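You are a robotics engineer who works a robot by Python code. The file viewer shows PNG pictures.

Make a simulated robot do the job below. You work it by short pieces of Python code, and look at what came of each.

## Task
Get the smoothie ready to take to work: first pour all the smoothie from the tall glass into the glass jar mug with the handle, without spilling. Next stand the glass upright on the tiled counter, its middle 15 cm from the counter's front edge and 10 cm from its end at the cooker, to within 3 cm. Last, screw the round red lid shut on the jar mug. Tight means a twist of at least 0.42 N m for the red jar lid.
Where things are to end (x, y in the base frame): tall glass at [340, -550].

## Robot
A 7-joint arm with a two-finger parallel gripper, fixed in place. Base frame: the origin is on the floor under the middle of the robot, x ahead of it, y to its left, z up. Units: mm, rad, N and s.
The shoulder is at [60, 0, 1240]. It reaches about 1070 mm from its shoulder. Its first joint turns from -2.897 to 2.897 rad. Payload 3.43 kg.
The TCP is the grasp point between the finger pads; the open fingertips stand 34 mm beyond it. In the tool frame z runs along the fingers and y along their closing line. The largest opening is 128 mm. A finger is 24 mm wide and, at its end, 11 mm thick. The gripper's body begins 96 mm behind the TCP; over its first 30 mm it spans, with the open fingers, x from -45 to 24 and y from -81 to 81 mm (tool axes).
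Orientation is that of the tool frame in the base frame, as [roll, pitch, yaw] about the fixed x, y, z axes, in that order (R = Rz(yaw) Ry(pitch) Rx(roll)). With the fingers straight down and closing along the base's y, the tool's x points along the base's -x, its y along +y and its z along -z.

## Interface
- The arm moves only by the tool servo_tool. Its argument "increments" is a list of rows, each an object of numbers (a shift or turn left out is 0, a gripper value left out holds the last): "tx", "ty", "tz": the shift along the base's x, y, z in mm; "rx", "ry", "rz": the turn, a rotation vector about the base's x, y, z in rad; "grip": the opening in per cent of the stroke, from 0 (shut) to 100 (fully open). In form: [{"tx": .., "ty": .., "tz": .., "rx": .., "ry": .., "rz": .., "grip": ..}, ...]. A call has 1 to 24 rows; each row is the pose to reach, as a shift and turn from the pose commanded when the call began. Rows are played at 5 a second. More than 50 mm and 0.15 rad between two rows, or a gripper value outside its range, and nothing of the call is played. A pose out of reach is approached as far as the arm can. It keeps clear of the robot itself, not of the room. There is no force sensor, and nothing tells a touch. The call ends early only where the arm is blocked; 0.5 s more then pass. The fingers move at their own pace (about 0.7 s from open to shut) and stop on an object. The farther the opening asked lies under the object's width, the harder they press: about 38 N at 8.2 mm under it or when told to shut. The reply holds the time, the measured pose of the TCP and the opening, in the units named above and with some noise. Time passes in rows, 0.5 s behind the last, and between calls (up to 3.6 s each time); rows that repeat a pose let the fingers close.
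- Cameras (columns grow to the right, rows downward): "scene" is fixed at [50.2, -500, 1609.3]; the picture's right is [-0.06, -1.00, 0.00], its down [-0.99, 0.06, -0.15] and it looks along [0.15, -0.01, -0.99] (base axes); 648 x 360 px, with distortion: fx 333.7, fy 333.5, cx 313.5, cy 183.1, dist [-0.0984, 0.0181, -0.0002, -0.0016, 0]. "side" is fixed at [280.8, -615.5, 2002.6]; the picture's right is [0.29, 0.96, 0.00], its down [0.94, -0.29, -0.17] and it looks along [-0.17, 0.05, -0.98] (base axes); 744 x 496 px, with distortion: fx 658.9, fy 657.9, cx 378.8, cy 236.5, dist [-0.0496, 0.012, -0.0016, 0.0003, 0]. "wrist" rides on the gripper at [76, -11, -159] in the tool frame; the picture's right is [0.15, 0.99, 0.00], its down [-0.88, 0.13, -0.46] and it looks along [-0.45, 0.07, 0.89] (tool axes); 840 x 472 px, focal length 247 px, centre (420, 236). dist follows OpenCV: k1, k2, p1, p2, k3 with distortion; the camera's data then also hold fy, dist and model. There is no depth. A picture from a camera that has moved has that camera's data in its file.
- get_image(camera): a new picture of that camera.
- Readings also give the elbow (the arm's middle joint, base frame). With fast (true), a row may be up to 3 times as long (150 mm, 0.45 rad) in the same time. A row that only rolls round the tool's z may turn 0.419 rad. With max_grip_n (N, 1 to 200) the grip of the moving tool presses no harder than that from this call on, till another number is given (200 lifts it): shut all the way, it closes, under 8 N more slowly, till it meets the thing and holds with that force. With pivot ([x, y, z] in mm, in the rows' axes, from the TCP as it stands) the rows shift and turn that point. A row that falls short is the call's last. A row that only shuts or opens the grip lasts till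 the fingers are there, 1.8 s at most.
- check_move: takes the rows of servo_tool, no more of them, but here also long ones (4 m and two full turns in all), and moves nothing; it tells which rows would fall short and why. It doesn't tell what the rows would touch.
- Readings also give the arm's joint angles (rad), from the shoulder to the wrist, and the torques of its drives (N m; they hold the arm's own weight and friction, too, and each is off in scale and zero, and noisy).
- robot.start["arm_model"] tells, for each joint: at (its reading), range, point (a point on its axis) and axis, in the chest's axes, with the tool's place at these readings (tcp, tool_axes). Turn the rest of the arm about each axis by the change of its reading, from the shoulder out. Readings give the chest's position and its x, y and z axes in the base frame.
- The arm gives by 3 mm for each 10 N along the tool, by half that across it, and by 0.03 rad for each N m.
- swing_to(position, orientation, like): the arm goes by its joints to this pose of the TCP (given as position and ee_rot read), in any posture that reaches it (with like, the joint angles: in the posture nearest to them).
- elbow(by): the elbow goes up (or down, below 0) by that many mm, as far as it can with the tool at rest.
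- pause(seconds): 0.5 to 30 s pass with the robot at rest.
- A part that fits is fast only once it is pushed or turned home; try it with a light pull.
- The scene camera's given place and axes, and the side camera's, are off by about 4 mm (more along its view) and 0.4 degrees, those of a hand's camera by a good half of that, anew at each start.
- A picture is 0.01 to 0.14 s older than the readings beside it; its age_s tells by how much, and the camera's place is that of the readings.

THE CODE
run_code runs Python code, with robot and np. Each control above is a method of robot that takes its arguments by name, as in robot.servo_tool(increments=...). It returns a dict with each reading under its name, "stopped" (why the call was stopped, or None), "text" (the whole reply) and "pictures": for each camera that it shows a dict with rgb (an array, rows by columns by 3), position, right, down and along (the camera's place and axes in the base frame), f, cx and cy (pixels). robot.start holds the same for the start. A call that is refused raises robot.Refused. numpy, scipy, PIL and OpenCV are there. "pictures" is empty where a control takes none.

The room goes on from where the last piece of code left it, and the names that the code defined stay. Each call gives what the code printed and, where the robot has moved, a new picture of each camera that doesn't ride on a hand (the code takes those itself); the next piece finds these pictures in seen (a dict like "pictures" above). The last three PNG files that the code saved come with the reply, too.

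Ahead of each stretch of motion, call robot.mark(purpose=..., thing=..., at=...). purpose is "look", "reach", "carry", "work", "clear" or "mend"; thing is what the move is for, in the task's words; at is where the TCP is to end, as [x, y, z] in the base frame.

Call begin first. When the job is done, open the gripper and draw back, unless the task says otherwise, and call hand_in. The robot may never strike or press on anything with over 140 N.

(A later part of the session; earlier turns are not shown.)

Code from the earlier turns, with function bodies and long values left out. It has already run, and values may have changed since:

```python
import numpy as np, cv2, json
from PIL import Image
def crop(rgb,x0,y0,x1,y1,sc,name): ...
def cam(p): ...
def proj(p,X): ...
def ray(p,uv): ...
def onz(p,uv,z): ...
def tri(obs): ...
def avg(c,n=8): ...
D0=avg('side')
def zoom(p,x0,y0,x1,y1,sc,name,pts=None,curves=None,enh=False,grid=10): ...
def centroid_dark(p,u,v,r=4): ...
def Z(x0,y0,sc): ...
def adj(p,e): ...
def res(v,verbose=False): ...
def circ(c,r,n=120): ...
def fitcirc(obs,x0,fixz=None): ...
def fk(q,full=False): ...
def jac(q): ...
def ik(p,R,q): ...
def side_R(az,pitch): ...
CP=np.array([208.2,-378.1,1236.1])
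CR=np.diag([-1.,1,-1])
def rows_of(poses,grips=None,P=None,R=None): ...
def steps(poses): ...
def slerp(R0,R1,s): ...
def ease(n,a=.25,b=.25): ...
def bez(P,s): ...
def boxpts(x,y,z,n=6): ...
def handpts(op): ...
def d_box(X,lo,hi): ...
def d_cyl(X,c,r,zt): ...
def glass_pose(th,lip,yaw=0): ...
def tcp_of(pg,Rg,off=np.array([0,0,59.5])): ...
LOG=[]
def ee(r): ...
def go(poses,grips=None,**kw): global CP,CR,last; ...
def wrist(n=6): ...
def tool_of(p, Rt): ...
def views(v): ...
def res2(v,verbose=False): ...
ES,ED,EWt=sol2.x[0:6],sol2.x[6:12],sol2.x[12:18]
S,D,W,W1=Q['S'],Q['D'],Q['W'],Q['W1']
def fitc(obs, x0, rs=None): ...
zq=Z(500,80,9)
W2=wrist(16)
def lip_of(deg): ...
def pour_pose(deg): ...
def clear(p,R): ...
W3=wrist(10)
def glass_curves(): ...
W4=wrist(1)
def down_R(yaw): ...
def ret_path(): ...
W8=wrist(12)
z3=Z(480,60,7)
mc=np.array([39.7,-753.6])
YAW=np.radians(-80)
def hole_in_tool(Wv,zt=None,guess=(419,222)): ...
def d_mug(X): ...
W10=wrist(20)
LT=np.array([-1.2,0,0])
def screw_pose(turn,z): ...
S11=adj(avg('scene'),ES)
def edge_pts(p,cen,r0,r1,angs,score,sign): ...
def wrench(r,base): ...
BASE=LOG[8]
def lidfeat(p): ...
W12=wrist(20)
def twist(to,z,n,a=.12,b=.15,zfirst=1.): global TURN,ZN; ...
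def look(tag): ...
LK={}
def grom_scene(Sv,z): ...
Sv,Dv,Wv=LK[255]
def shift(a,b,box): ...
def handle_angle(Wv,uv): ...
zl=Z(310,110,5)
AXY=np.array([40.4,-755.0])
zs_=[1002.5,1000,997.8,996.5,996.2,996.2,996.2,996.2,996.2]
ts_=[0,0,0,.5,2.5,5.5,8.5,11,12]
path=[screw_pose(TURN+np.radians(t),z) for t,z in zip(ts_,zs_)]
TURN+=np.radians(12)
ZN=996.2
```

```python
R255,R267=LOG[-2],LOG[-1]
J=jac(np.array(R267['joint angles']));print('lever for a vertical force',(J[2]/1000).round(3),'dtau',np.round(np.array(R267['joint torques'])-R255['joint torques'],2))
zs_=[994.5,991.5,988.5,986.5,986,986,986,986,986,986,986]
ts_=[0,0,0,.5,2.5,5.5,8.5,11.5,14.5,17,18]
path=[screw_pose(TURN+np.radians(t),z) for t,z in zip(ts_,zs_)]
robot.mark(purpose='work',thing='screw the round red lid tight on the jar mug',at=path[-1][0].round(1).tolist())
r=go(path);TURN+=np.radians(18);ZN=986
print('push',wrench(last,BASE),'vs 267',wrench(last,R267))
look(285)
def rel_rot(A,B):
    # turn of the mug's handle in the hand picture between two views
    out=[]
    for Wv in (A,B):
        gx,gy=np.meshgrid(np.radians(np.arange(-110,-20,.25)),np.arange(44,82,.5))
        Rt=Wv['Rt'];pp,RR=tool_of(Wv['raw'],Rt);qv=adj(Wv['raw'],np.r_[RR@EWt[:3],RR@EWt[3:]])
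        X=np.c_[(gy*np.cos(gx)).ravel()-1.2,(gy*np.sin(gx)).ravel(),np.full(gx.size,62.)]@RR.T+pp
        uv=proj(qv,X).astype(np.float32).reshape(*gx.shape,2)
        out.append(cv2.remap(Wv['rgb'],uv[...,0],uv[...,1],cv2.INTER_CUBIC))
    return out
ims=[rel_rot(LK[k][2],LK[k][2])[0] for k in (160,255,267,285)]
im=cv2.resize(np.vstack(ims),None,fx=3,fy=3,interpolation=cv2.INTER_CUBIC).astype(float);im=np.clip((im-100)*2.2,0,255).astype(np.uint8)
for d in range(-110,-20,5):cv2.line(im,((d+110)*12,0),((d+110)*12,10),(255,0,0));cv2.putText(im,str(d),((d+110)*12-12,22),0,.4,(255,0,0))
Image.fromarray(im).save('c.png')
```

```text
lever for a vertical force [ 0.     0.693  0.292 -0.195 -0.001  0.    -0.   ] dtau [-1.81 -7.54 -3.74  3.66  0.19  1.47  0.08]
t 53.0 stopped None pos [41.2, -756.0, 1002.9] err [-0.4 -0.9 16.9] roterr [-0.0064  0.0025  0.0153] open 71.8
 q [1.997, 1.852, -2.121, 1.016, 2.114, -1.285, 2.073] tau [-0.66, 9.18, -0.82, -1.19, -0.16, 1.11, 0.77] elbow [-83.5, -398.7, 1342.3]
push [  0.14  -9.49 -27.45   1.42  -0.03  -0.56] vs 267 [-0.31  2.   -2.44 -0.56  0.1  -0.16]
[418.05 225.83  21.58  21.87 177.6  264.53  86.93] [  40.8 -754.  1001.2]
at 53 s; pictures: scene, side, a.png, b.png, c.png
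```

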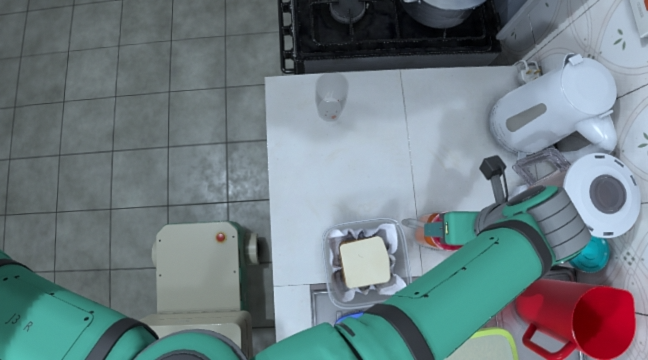

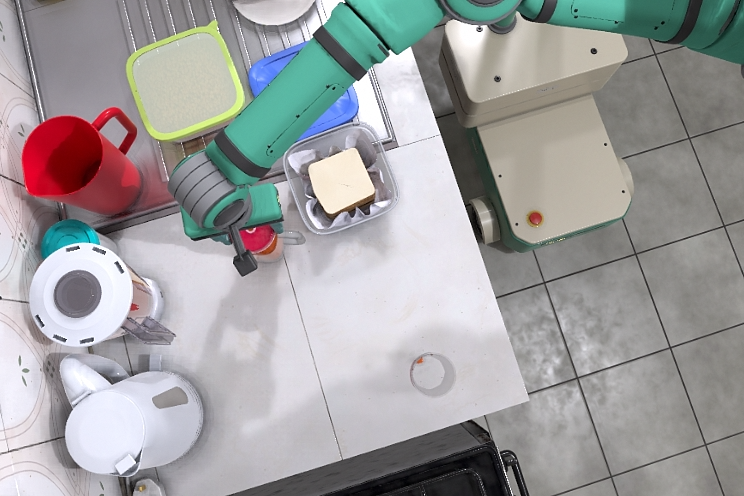

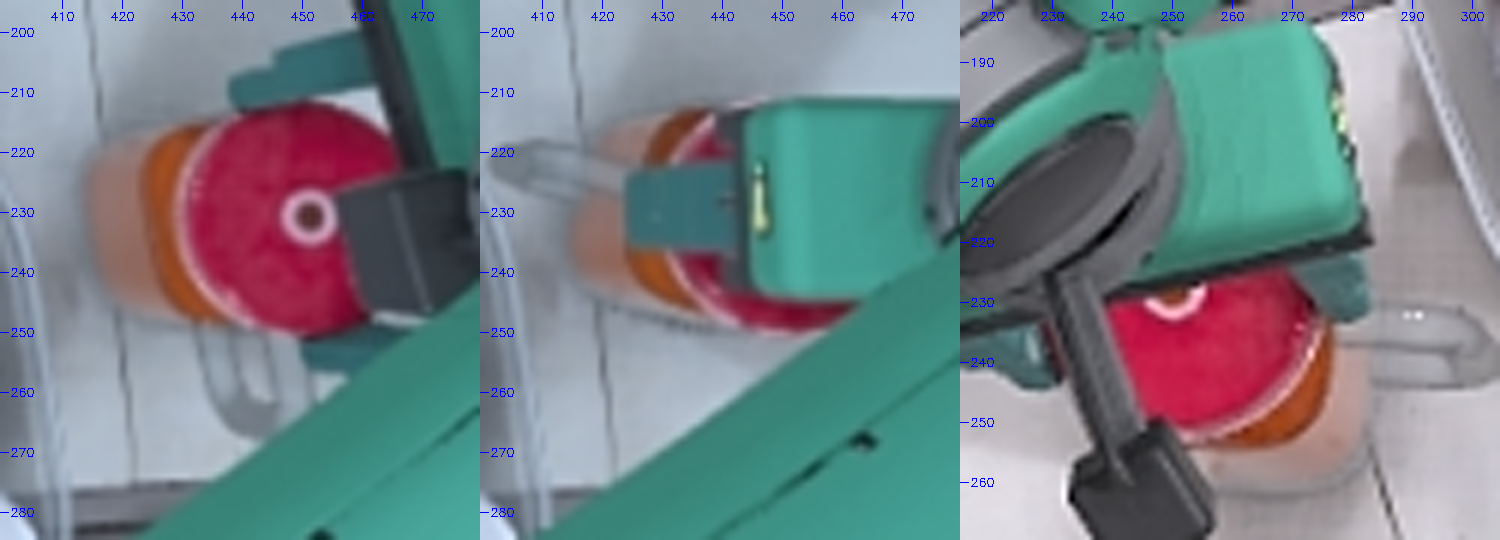

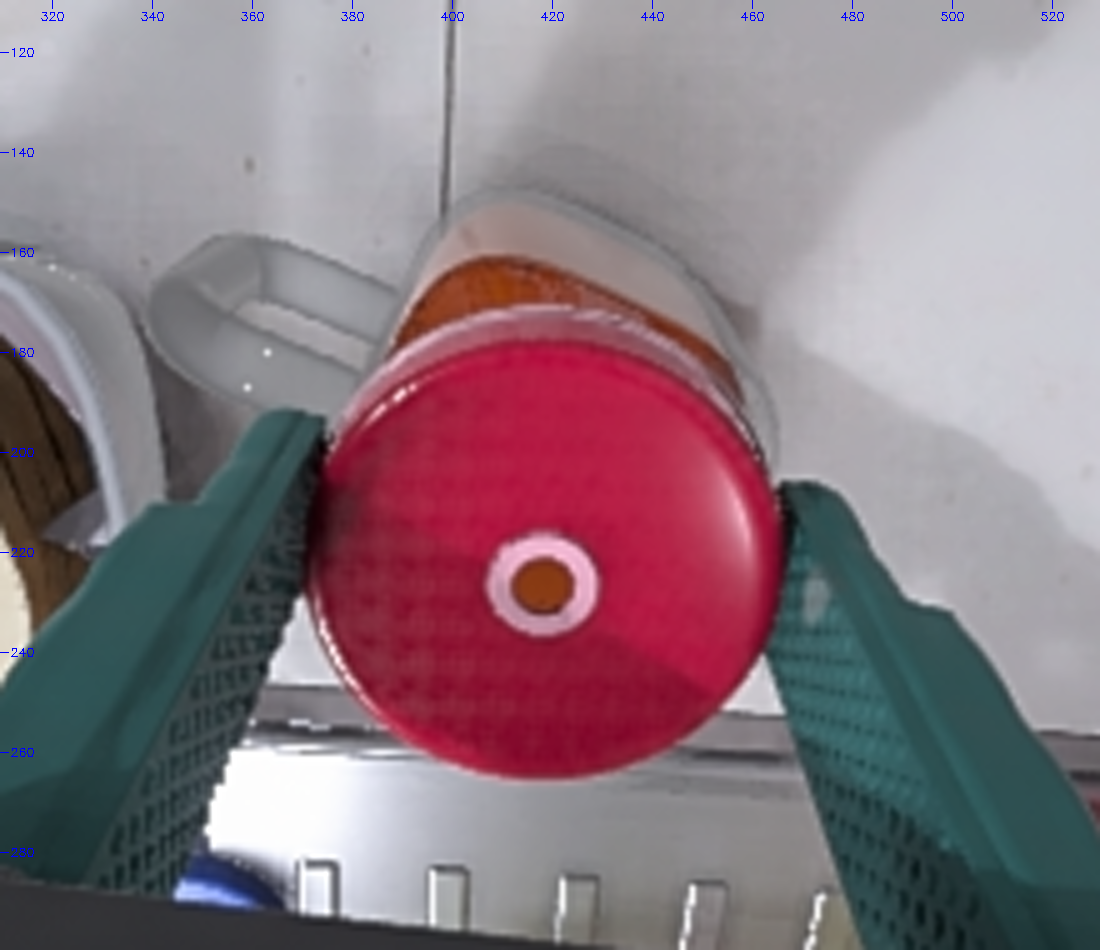

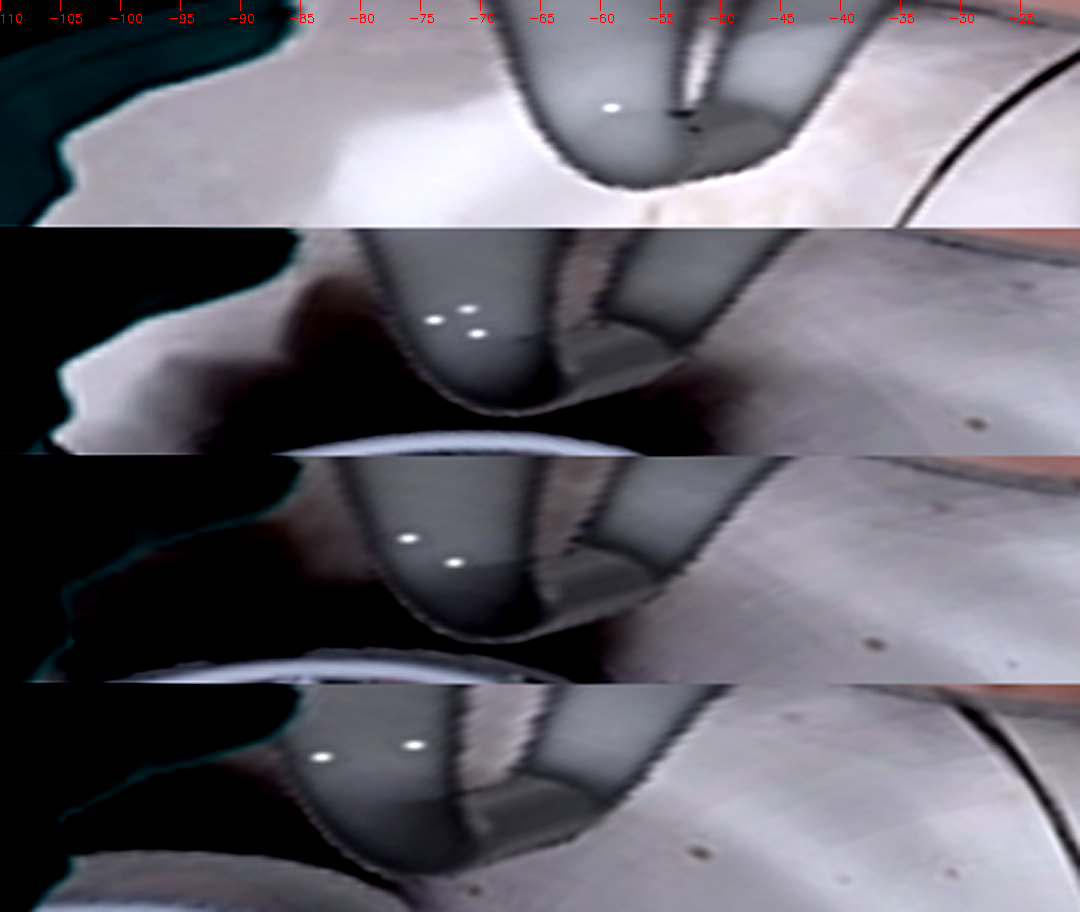

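```python
def ony(p,uv,y):
    C,Dd=ray(p,uv);t=(y-C[1])/Dd[:,1];return C+Dd*t[:,None]
print('handle, upper edge and root',ony(W3,[z3(*q) for q in [(970,345),(912,322),(1030,400),(1060,165),(1130,100),(1207,135)]],-754.3).round(1))
# silhouette of the shoulder against model rings (rounded squares)
def rsq(z,hw,rc,n=200,ang=0):
    t=np.linspace(0,2*np.pi,n,endpoint=False);x=np.sign(np.cos(t))*(hw-rc)+rc*np.cos(t);y=np.sign(np.sin(t))*(hw-rc)+rc*np.sin(t)
    return np.c_[mc[0]+x,mc[1]+y,np.full(n,z)]
def sil(p,uvs):
    out=[]
    for uv in uvs:
        C,Dd=ray(p,[uv]);d=Dd[0];t=((mc-C[:2])@d[:2])/(d[:2]@d[:2]);X=C+d*t;v=X[:2]-mc
        out.append((round(float(X[2]),1),round(float(np.linalg.norm(v)),1),round(float(np.degrees(np.arctan2(v[1],v[0]))))))
    return out
print('W1 z,r,dir',sil(W1,[zq(*q) for q in [(515,160),(460,270),(437,295),(430,318),(390,335),(350,358),(315,405),(295,450),(230,590)]]))
i1=zoom(W8,600,70,730,170,9,'a.png',enh=True,curves=[proj(W8,circ([*mc,968.5],36.5,60))])
i2=zoom(W4,520,130,700,200,7,'b.png',enh=True,curves=[proj(W4,circ([*mc,968.5],36.5,90))])
Wv=LK[285][2]
i1=zoom(Wv,335,150,405,230,11,'c.png',enh=True);i2=zoom(Wv,440,165,510,245,11,'c.png',enh=True);Image.fromarray(np.hstack([i1,i2])).save('c.png')
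```

```text
handle, upper edge and root [[ 3.700e+00 -7.543e+02  9.587e+02]
 [ 7.100e+00 -7.543e+02  9.666e+02]
 [ 6.000e-01 -7.543e+02  9.463e+02]
 [-5.400e+00 -7.543e+02  9.692e+02]
 [-1.080e+01 -7.543e+02  9.696e+02]
 [-1.550e+01 -7.543e+02  9.594e+02]]
W1 z,r,dir [(990.2, 34.0, -46), (975.0, 34.0, -46), (971.0, 35.4, -46), (967.8, 34.8, -46), (964.1, 39.0, -45), (959.5, 43.0, -45), (951.7, 44.7, -44), (944.5, 44.5, -44), (920.7, 44.3, -44)]
at 53 s; pictures: a.png, b.png, c.png
```

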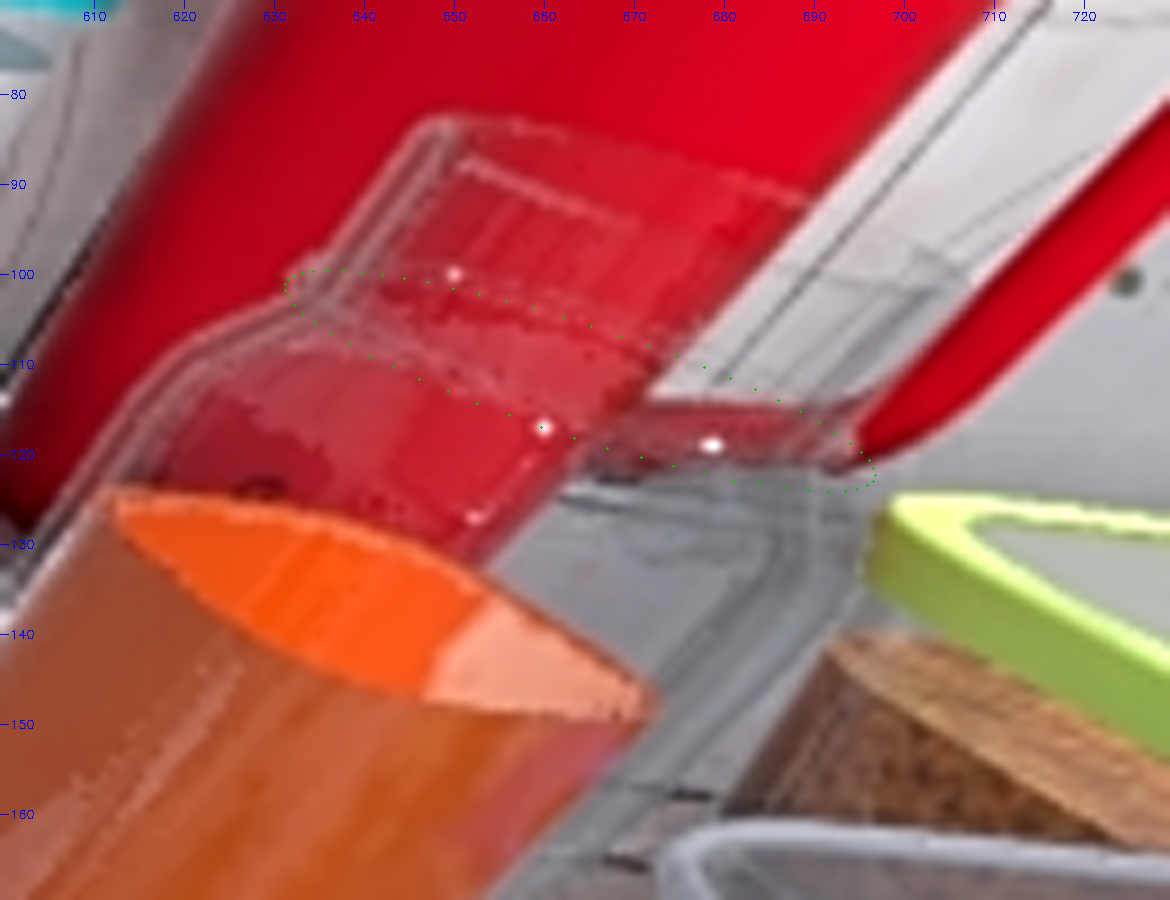

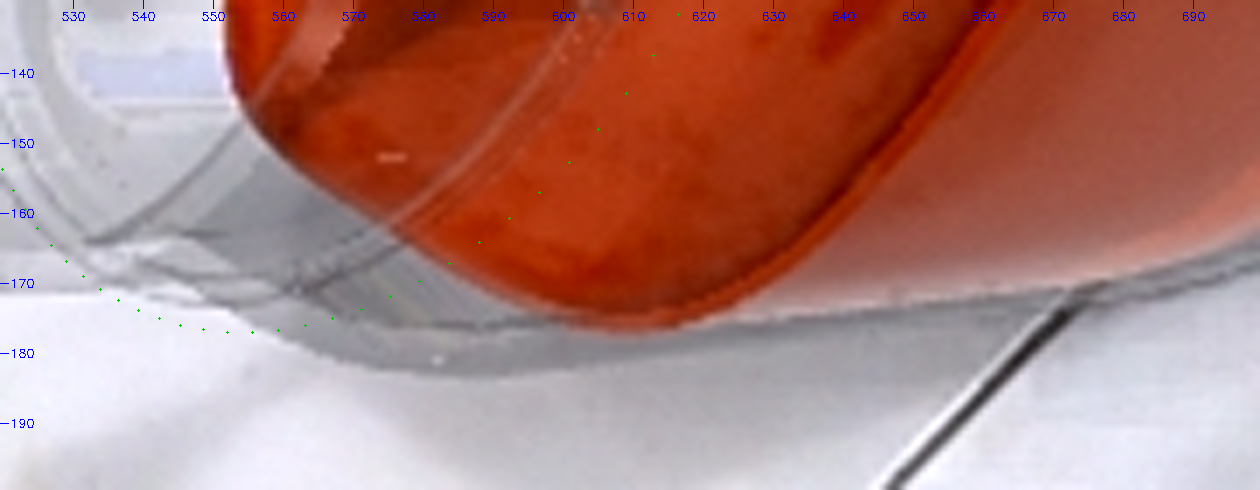

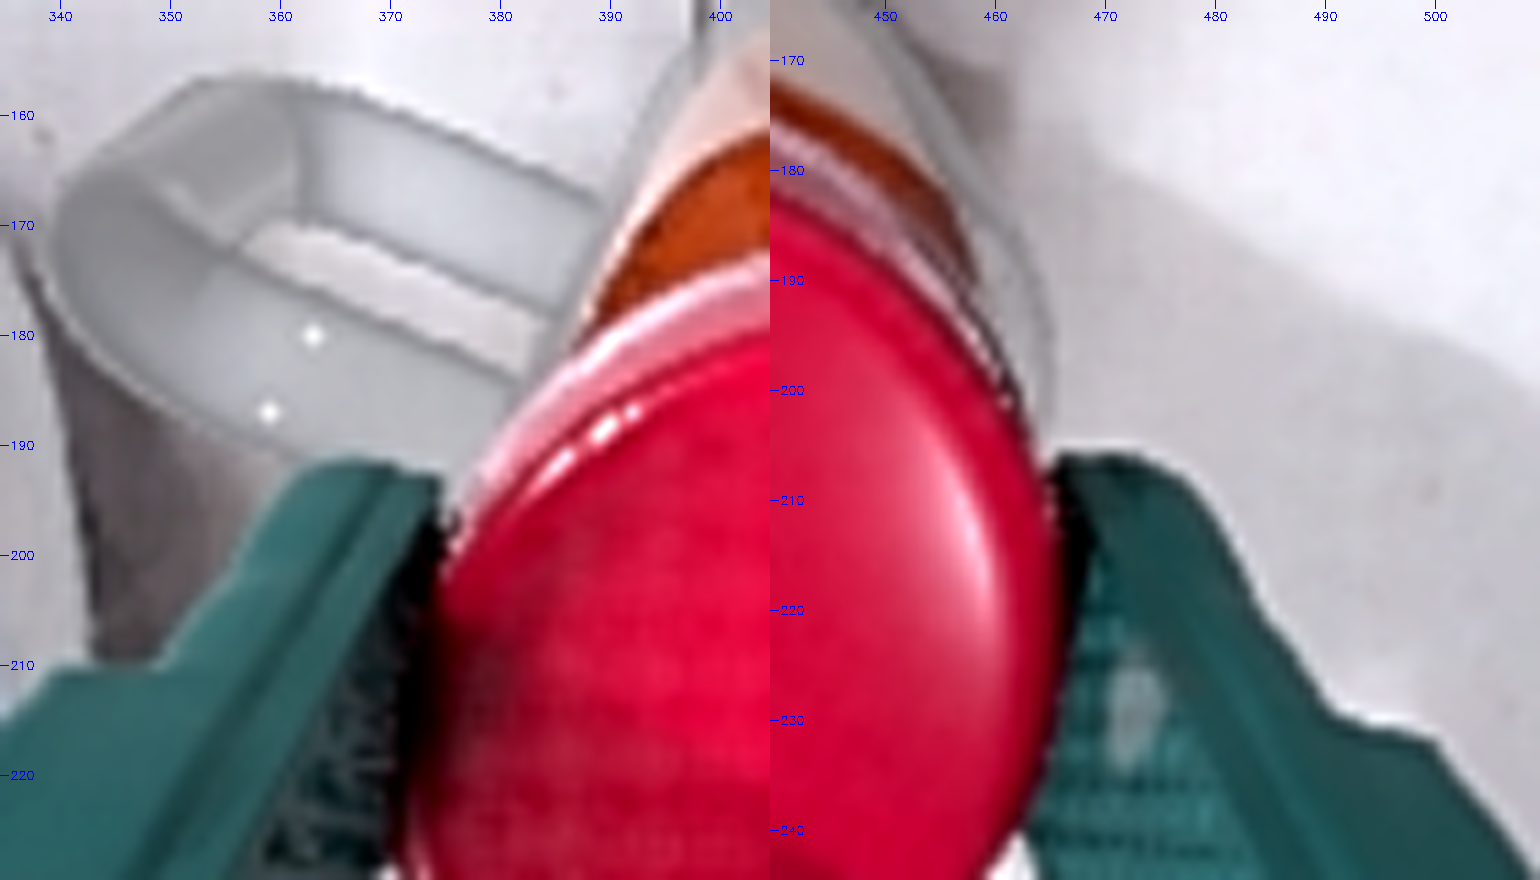

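```python
def cut(p,xs,name,sc=9):
    # the picture resampled on the handle's mid plane (x,z)
    X,Zz=np.meshgrid(np.arange(-45,20,.25),np.arange(995,925,-.25))
    uv=proj(p,np.c_[X.ravel(),np.full(X.size,-754.0),Zz.ravel()]).astype(np.float32).reshape(*X.shape,2)
    im=cv2.remap(p['rgb'],uv[...,0],uv[...,1],cv2.INTER_CUBIC).astype(float);lo,hi=np.percentile(im[im>0],[3,99]);im=np.clip((im-lo)/(hi-lo)*255,0,255).astype(np.uint8)
    im=cv2.resize(im,None,fx=2,fy=2,interpolation=cv2.INTER_CUBIC)
    for z in range(930,995,5):
        y=int((995-z)*8);cv2.line(im,(0,y),(12,y),(0,0,255));cv2.putText(im,str(z),(14,y+4),0,.4,(0,0,255))
    x=int((45-2)*8);cv2.line(im,(x,0),(x,559),(0,200,0),1)
    C=p['position'];print(name,C.round(),'elev',round(np.degrees(np.arctan2(C[2]-960,C[1]+754)),1));return im
Image.fromarray(np.hstack([cut(W3,0,'W3'),cut(W4,0,'W4'),cut(W2,0,'W2')])).save('a.png')
def top(p,name,ang,c,z=959):
    r_,t_=np.meshgrid(np.arange(25,85,.25),np.arange(-25,25,.25));d=np.array([np.cos(ang),np.sin(ang)]);n=np.array([-d[1],d[0]])
    XY=c+r_[...,None]*d+t_[...,None]*n;uv=proj(p,np.c_[XY.reshape(-1,2),np.full(r_.size,z)]).astype(np.float32).reshape(*r_.shape,2)
    im=cv2.remap(p['rgb'],uv[...,0],uv[...,1],cv2.INTER_CUBIC).astype(float);im=np.clip((im-70)*1.8,0,255).astype(np.uint8);im=cv2.resize(im,None,fx=2,fy=2,interpolation=cv2.INTER_CUBIC)
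    for t in range(-20,25,5):
        y=int((t+25)*8);cv2.line(im,(468,y),(480,y),(0,0,255));cv2.putText(im,str(t),(440,y+4),0,.4,(0,0,255))
    cv2.line(im,(17*8,0),(17*8,399),(0,200,0),1)
    v=p['position']-np.r_[c,z];print(name,'cam lateral, up',round(v[:2]@n),round(v[2]));return im
Image.fromarray(np.vstack([np.hstack([top(W10,'W10',np.pi,mc),top(W12,'W12',np.pi,mc),top(LK[160][2],'160',np.radians(176.5),np.array([41.2,-754.9]))]),
  np.hstack([top(LK[255][2],'255',np.radians(93),onz(LK[255][2],[(418.1,222.1)],990.6)[0,:2]),top(LK[267][2],'267',np.radians(83),onz(LK[267][2],[(418.1,222.3)],990.3)[0,:2]),top(LK[285][2],'285',np.radians(69),onz(LK[285][2],[(418.05,225.8)],989.3)[0,:2],958)])])).save('b.png')
```

```text
W3 [  64. -642. 1117.] elev 54.5
W4 [  -3. -643. 1085.] elev 48.3
W2 [ 321. -587. 1044.] elev 26.8
W10 cam lateral, up 71 230
W12 cam lateral, up 73 208
160 cam lateral, up -57 207
255 cam lateral, up -66 207
267 cam lateral, up -68 206
285 cam lateral, up -70 199
at 53 s; pictures: a.png, b.png
```

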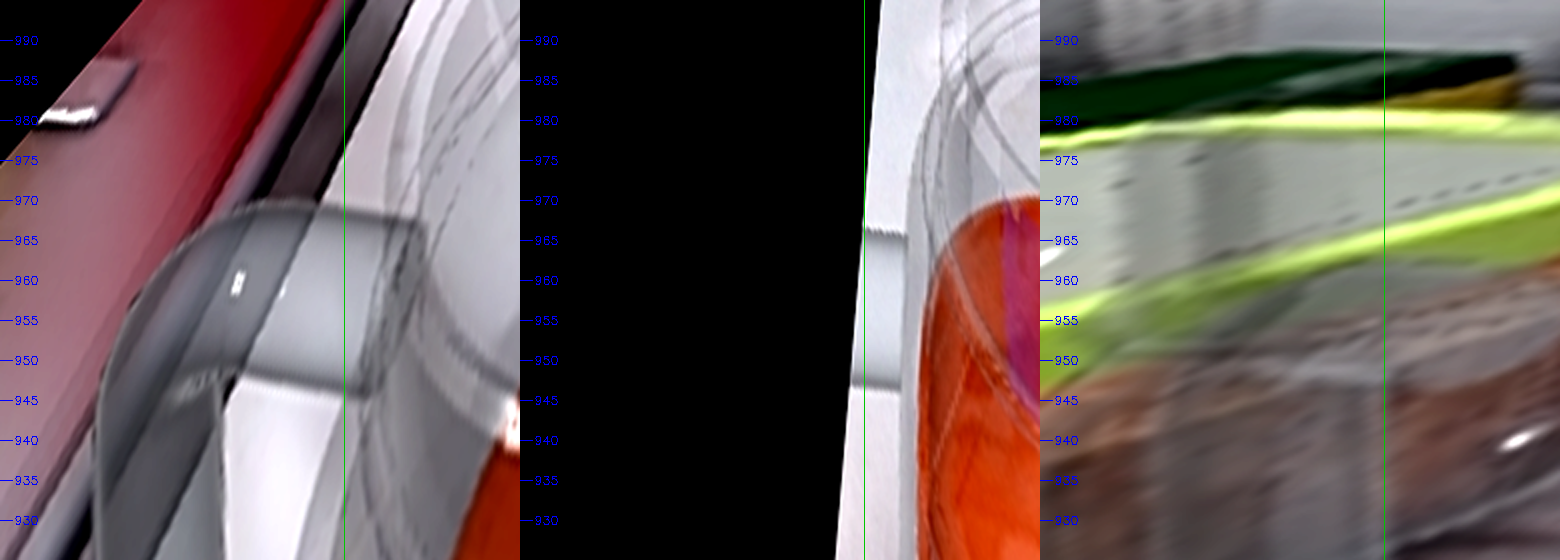

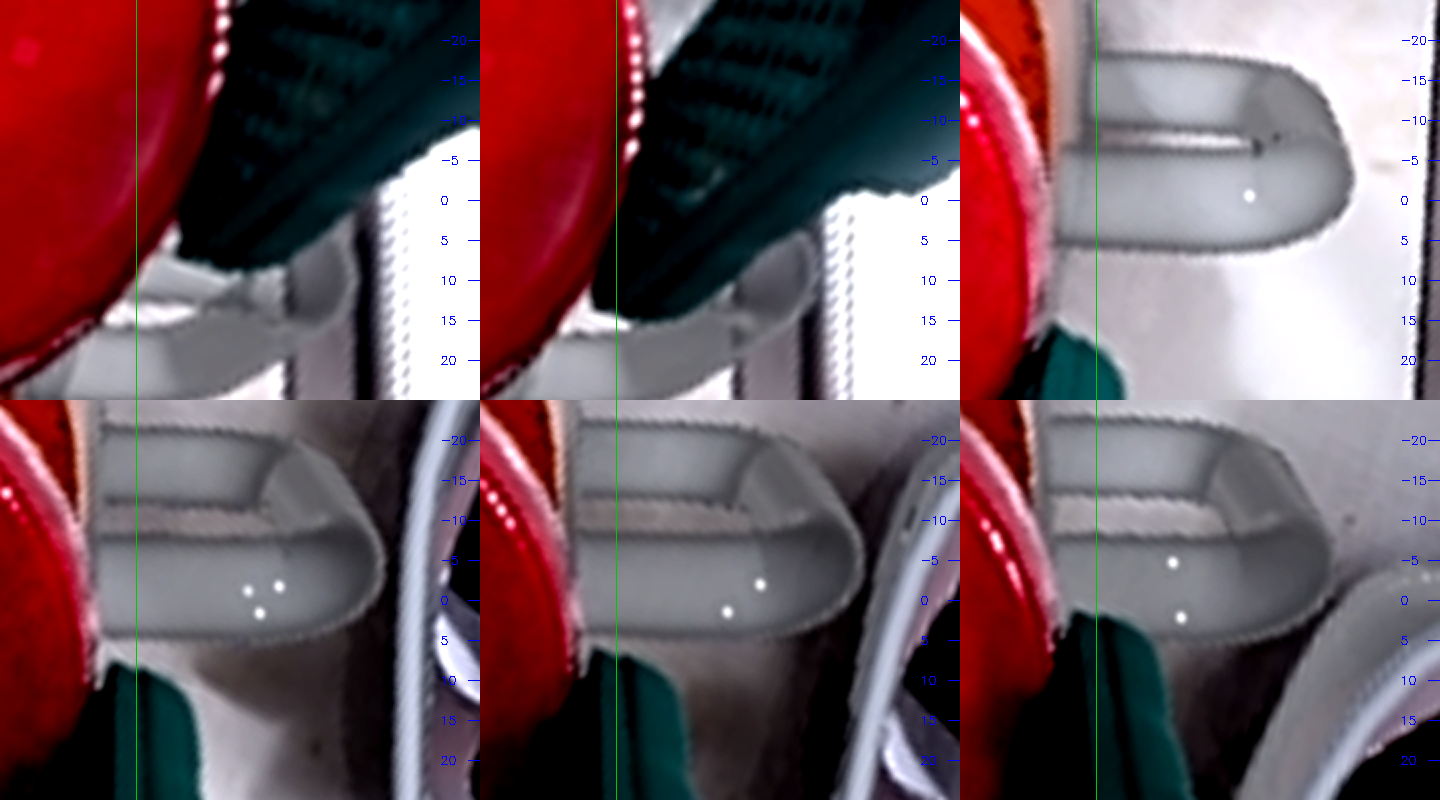

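```python
back=np.radians(110);A0=AXY.copy();A1_=np.array([39.9,-754.2])
def pose_at(turn,z,ax):
    R=down_R(YAW-turn);return np.array([*ax,z])-R@LT,R
path=[pose_at(TURN-np.radians(t),z,A0) for t,z in zip([.1,.4,.8,.9,.9],[989,995,1001,1005.5,1008])]
n=17;ss=ease(n,.15,.22);t0=TURN-np.radians(.9)
for i,s in enumerate(ss):
    ax=A0+(A1_-A0)*s+np.array([0,-3.])*np.sin(np.pi*min(1,s/.9)**.6)
    path.append(pose_at(t0-back*s,1008.5 if i<n-2 else (1008,1006.5)[i-n+2],ax))
tE=t0-back
path+=[pose_at(tE,1003.8,A1_),pose_at(tE,1002.0,A1_)]
print(steps(path));assert steps(path)[1].max()<.15
robot.mark(purpose='mend',thing='turn the shut jar mug back as it stood',at=path[-1][0].round(1).tolist())
r=go(path);TURN=tE;ZN=1002.;AXY=A1_
look('back')
Wv=LK['back'][2]
i1=zoom(LK[285][2],325,135,485,275,5,'c.png',enh=True);i2=zoom(Wv,325,135,485,275,5,'c.png',enh=True);Image.fromarray(np.hstack([i1,i2])).save('c.png')
```

```text
(array([3. , 6. , 6. , 4.5, 2.5, 0.9, 0.8, 0.5, 0.2, 0.1, 0.3, 0.4, 0.5,
       0.5, 0.6, 0.6, 0.6, 0.6, 0.5, 0.2, 0.5, 1.5, 2.7, 1.8]), array([0.002, 0.005, 0.007, 0.002, 0.   , 0.028, 0.09 , 0.133, 0.135,
       0.135, 0.135, 0.135, 0.135, 0.135, 0.135, 0.135, 0.135, 0.135,
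       0.133, 0.104, 0.056, 0.02 , 0.   , 0.   ]))
t 58.1 stopped None pos [39.6, -752.7, 1002.1] err [0.  0.3 0.1] roterr [-0.0007 -0.005  -0.0053] open 71.7
 q [2.059, 1.751, -1.881, 1.033, 1.892, -1.401, 0.216] tau [-0.74, 27.07, 10.5, -5.56, -0.05, -0.04, 0.23] elbow [-107.8, -397.0, 1305.4]
[418.39 225.77  21.67  21.84 174.31 264.44  90.13] [  38.5 -752.1 1001.4]
at 58 s; pictures: scene, side, a.png, b.png, c.png
```

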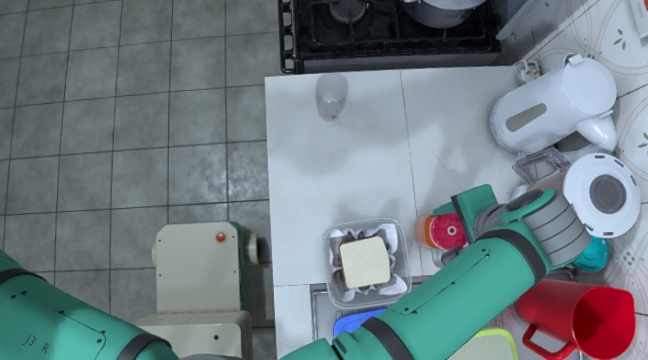

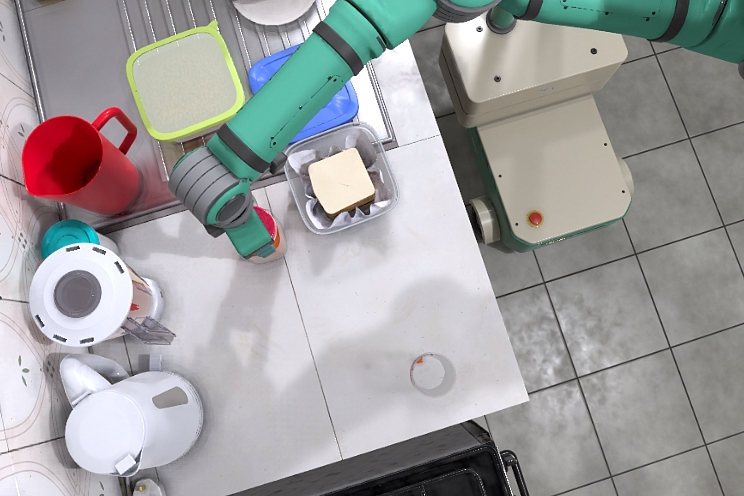

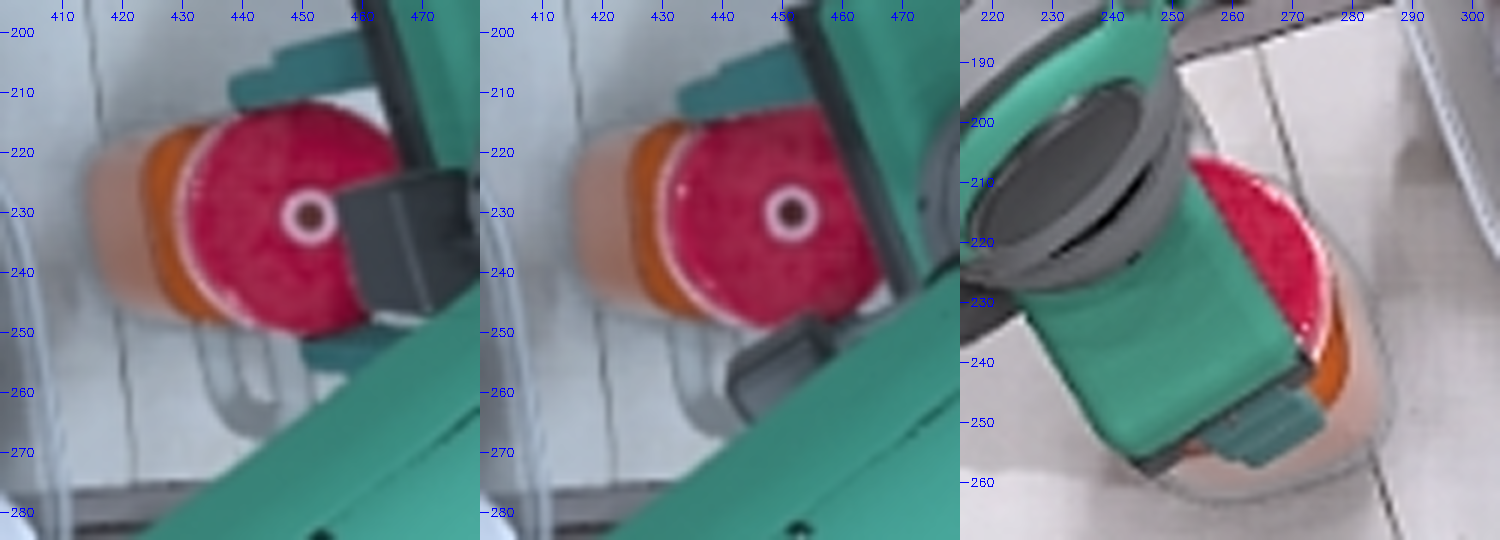

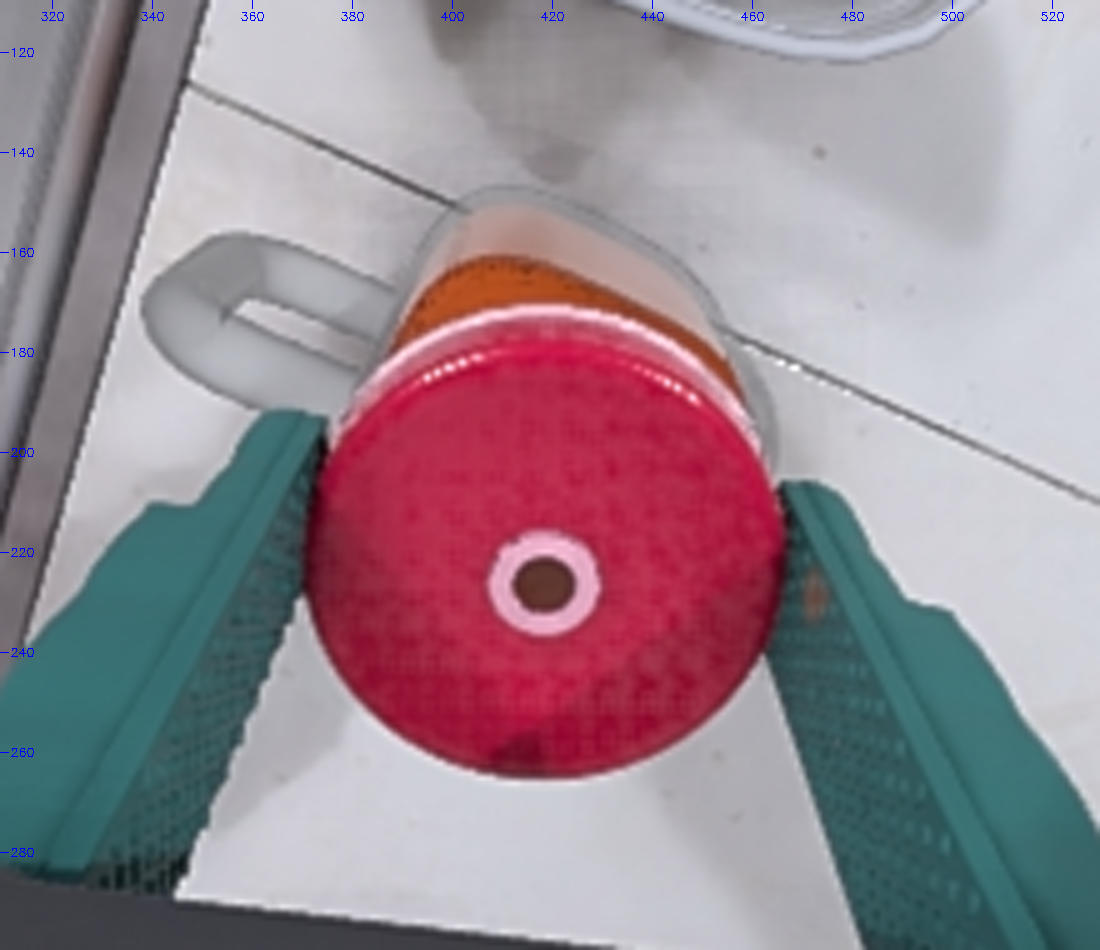

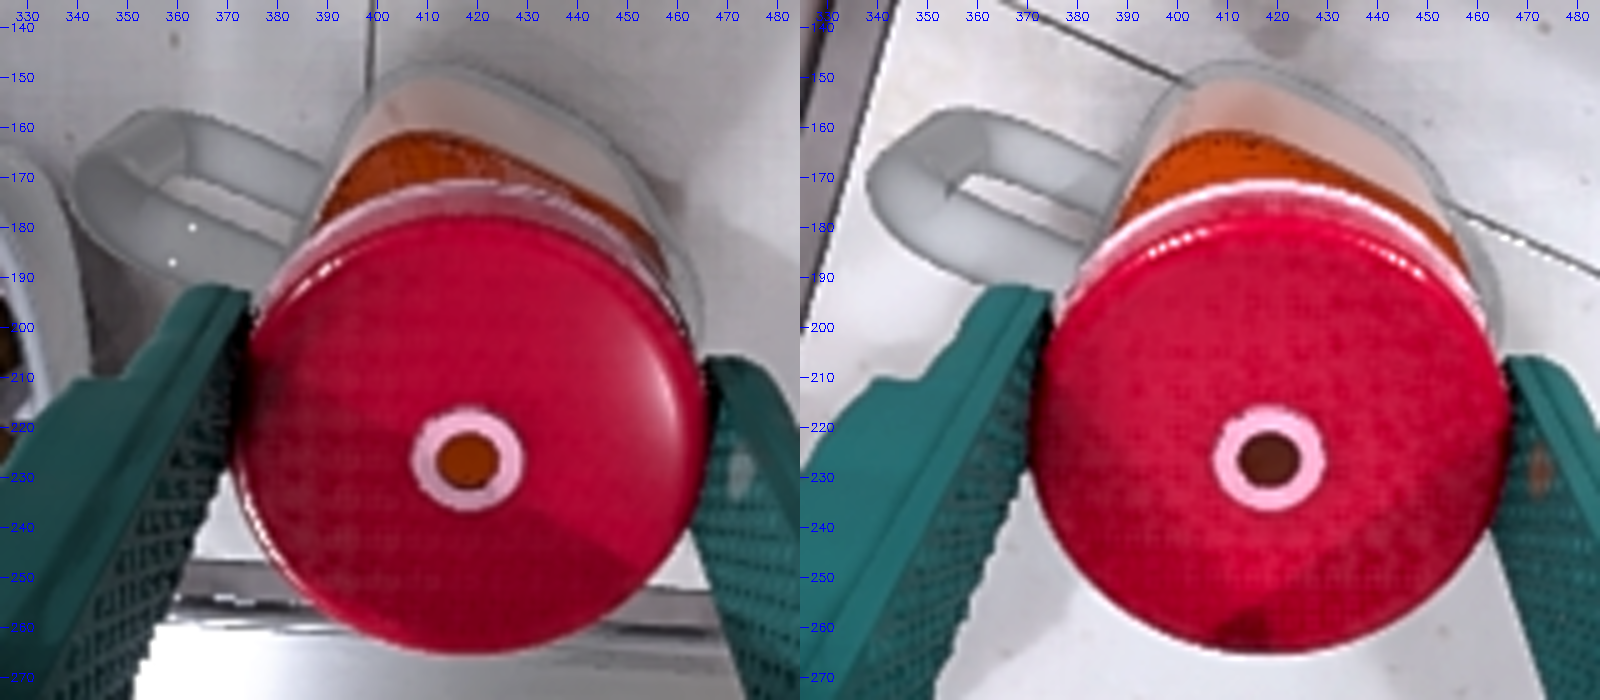

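```python
p0=CP.copy();R0=CR.copy();END=np.array([150.,-560,1190])
path=[(p0,R0)]+[(bez([p0,p0+[0,0,120],END+[-40,-70,0],END],s),R0) for s in ease(12,.35,.35)]
print(steps(path)[0],[p.round().tolist() for p,_ in path[:6]])
print(robot.check_move(increments=rows_of(path))['text'])
robot.mark(purpose='clear',thing='round red lid',at=END.tolist())
r=go(path,[80]+[84,90,96]+[100]*9)
SF=adj(avg('scene'),ES);DF=adj(avg('side'),ED);WF=wrist(10)
tg=[circ([340,-550,991],33.2),circ([340,-550,860.6],28)]
i1=zoom(D,190,110,480,420,3,'a.png',grid=40);i2=zoom(DF,190,110,480,420,3,'a.png',grid=40,curves=[proj(DF,c) for c in tg]);Image.fromarray(np.hstack([i1,i2])).save('a.png')
zoom(SF,280,60,520,310,4,'b.png',grid=40,curves=[proj(SF,c) for c in tg])
_=zoom(WF,100,0,840,330,2,'c.png',grid=40,curves=[proj(WF,c) for c in tg])
```

```text
[ 0.   6.1 15.3 27.9 37.3 40.1 40.5 40.3 39.1 34.1 22.8 11.1  4.2] [[40.0, -753.0, 1002.0], [40.0, -753.0, 1008.0], [40.0, -752.0, 1023.0], [44.0, -746.0, 1050.0], [52.0, -732.0, 1084.0], [64.0, -710.0, 1115.0]]
every row is in reach
t 61.3 stopped None pos [149.2, -558.6, 1188.7] err [-0.8  1.4 -1.3] roterr [-0.0035  0.0048  0.0017] open 127.9
 q [2.255, 1.918, -1.428, 1.71, 1.93, -1.658, 0.787] tau [-0.45, 19.76, 11.35, -6.35, -0.05, -0.07, 0.18] elbow [-166.2, -340.5, 1392.6]
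at 61 s; pictures: scene, side, a.png, b.png, c.png
```

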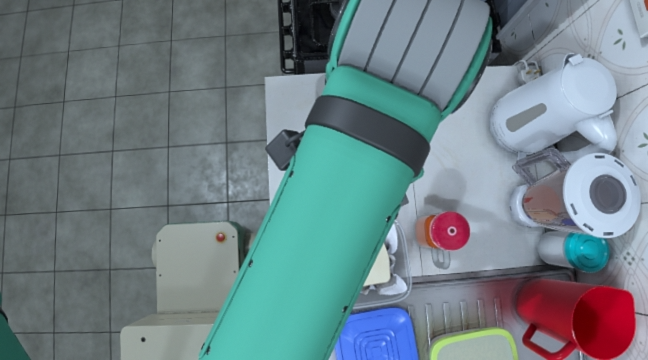

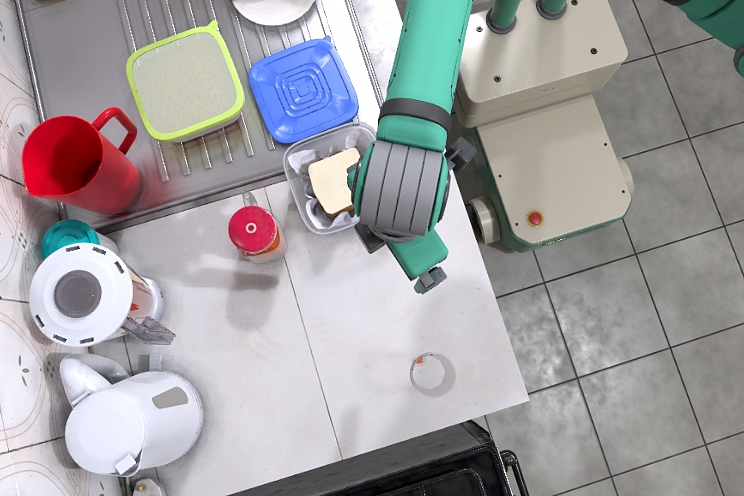

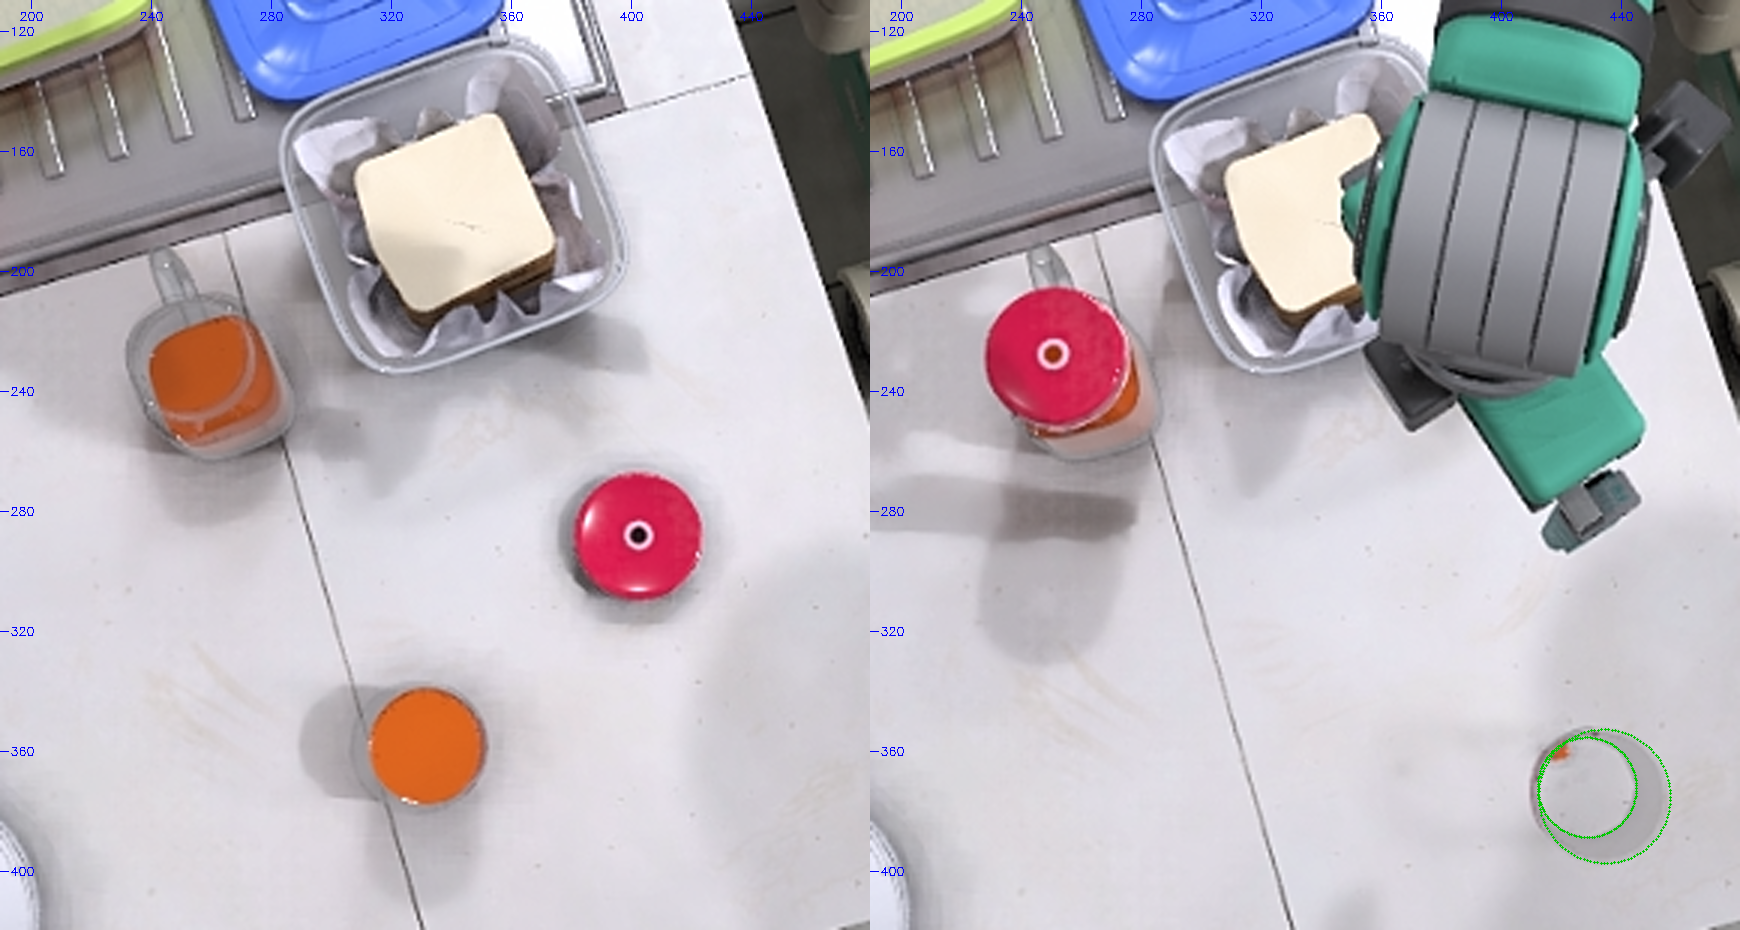

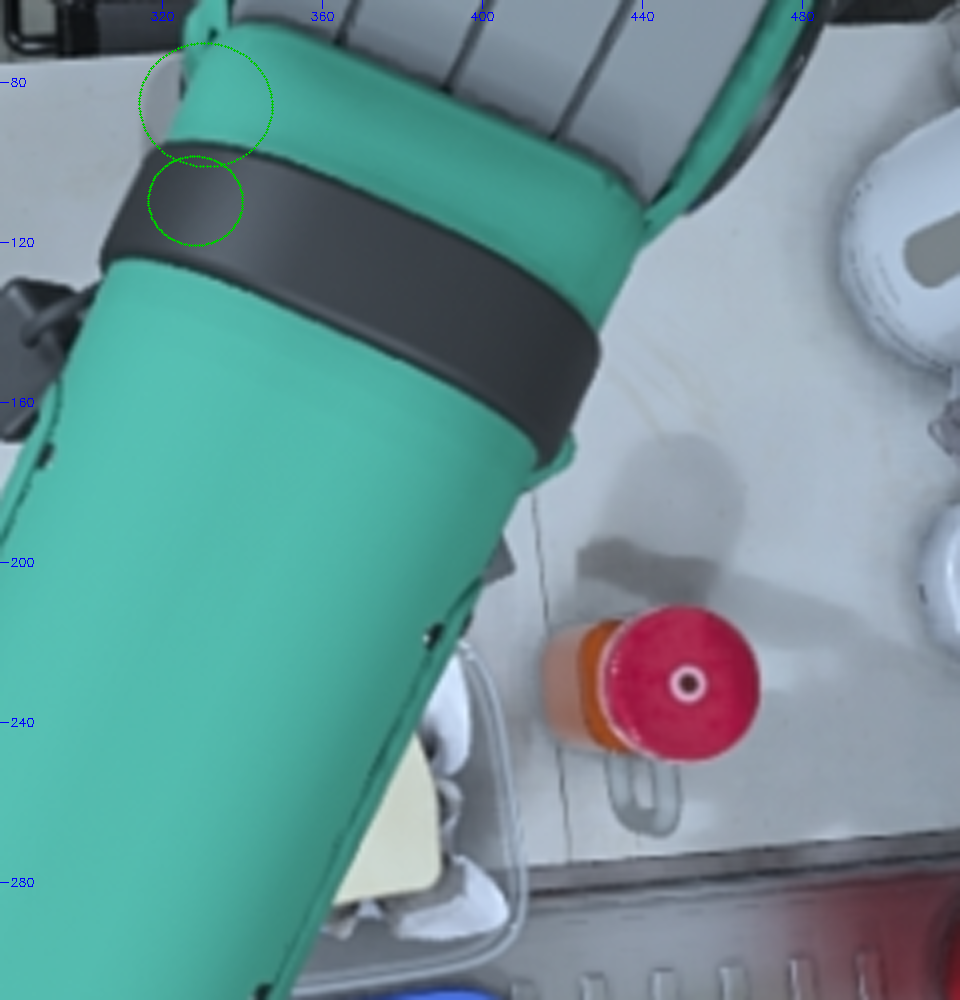

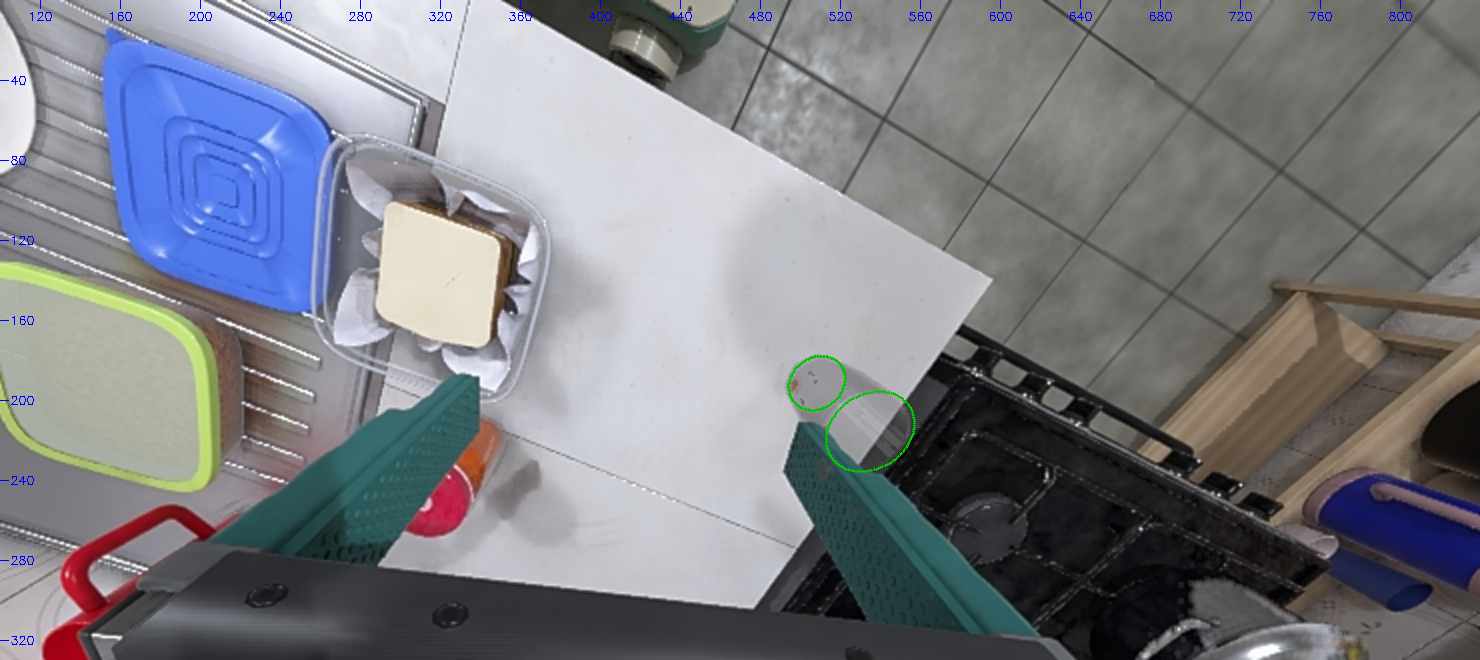

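Request:
hand_in()

```text
Handed in.
```

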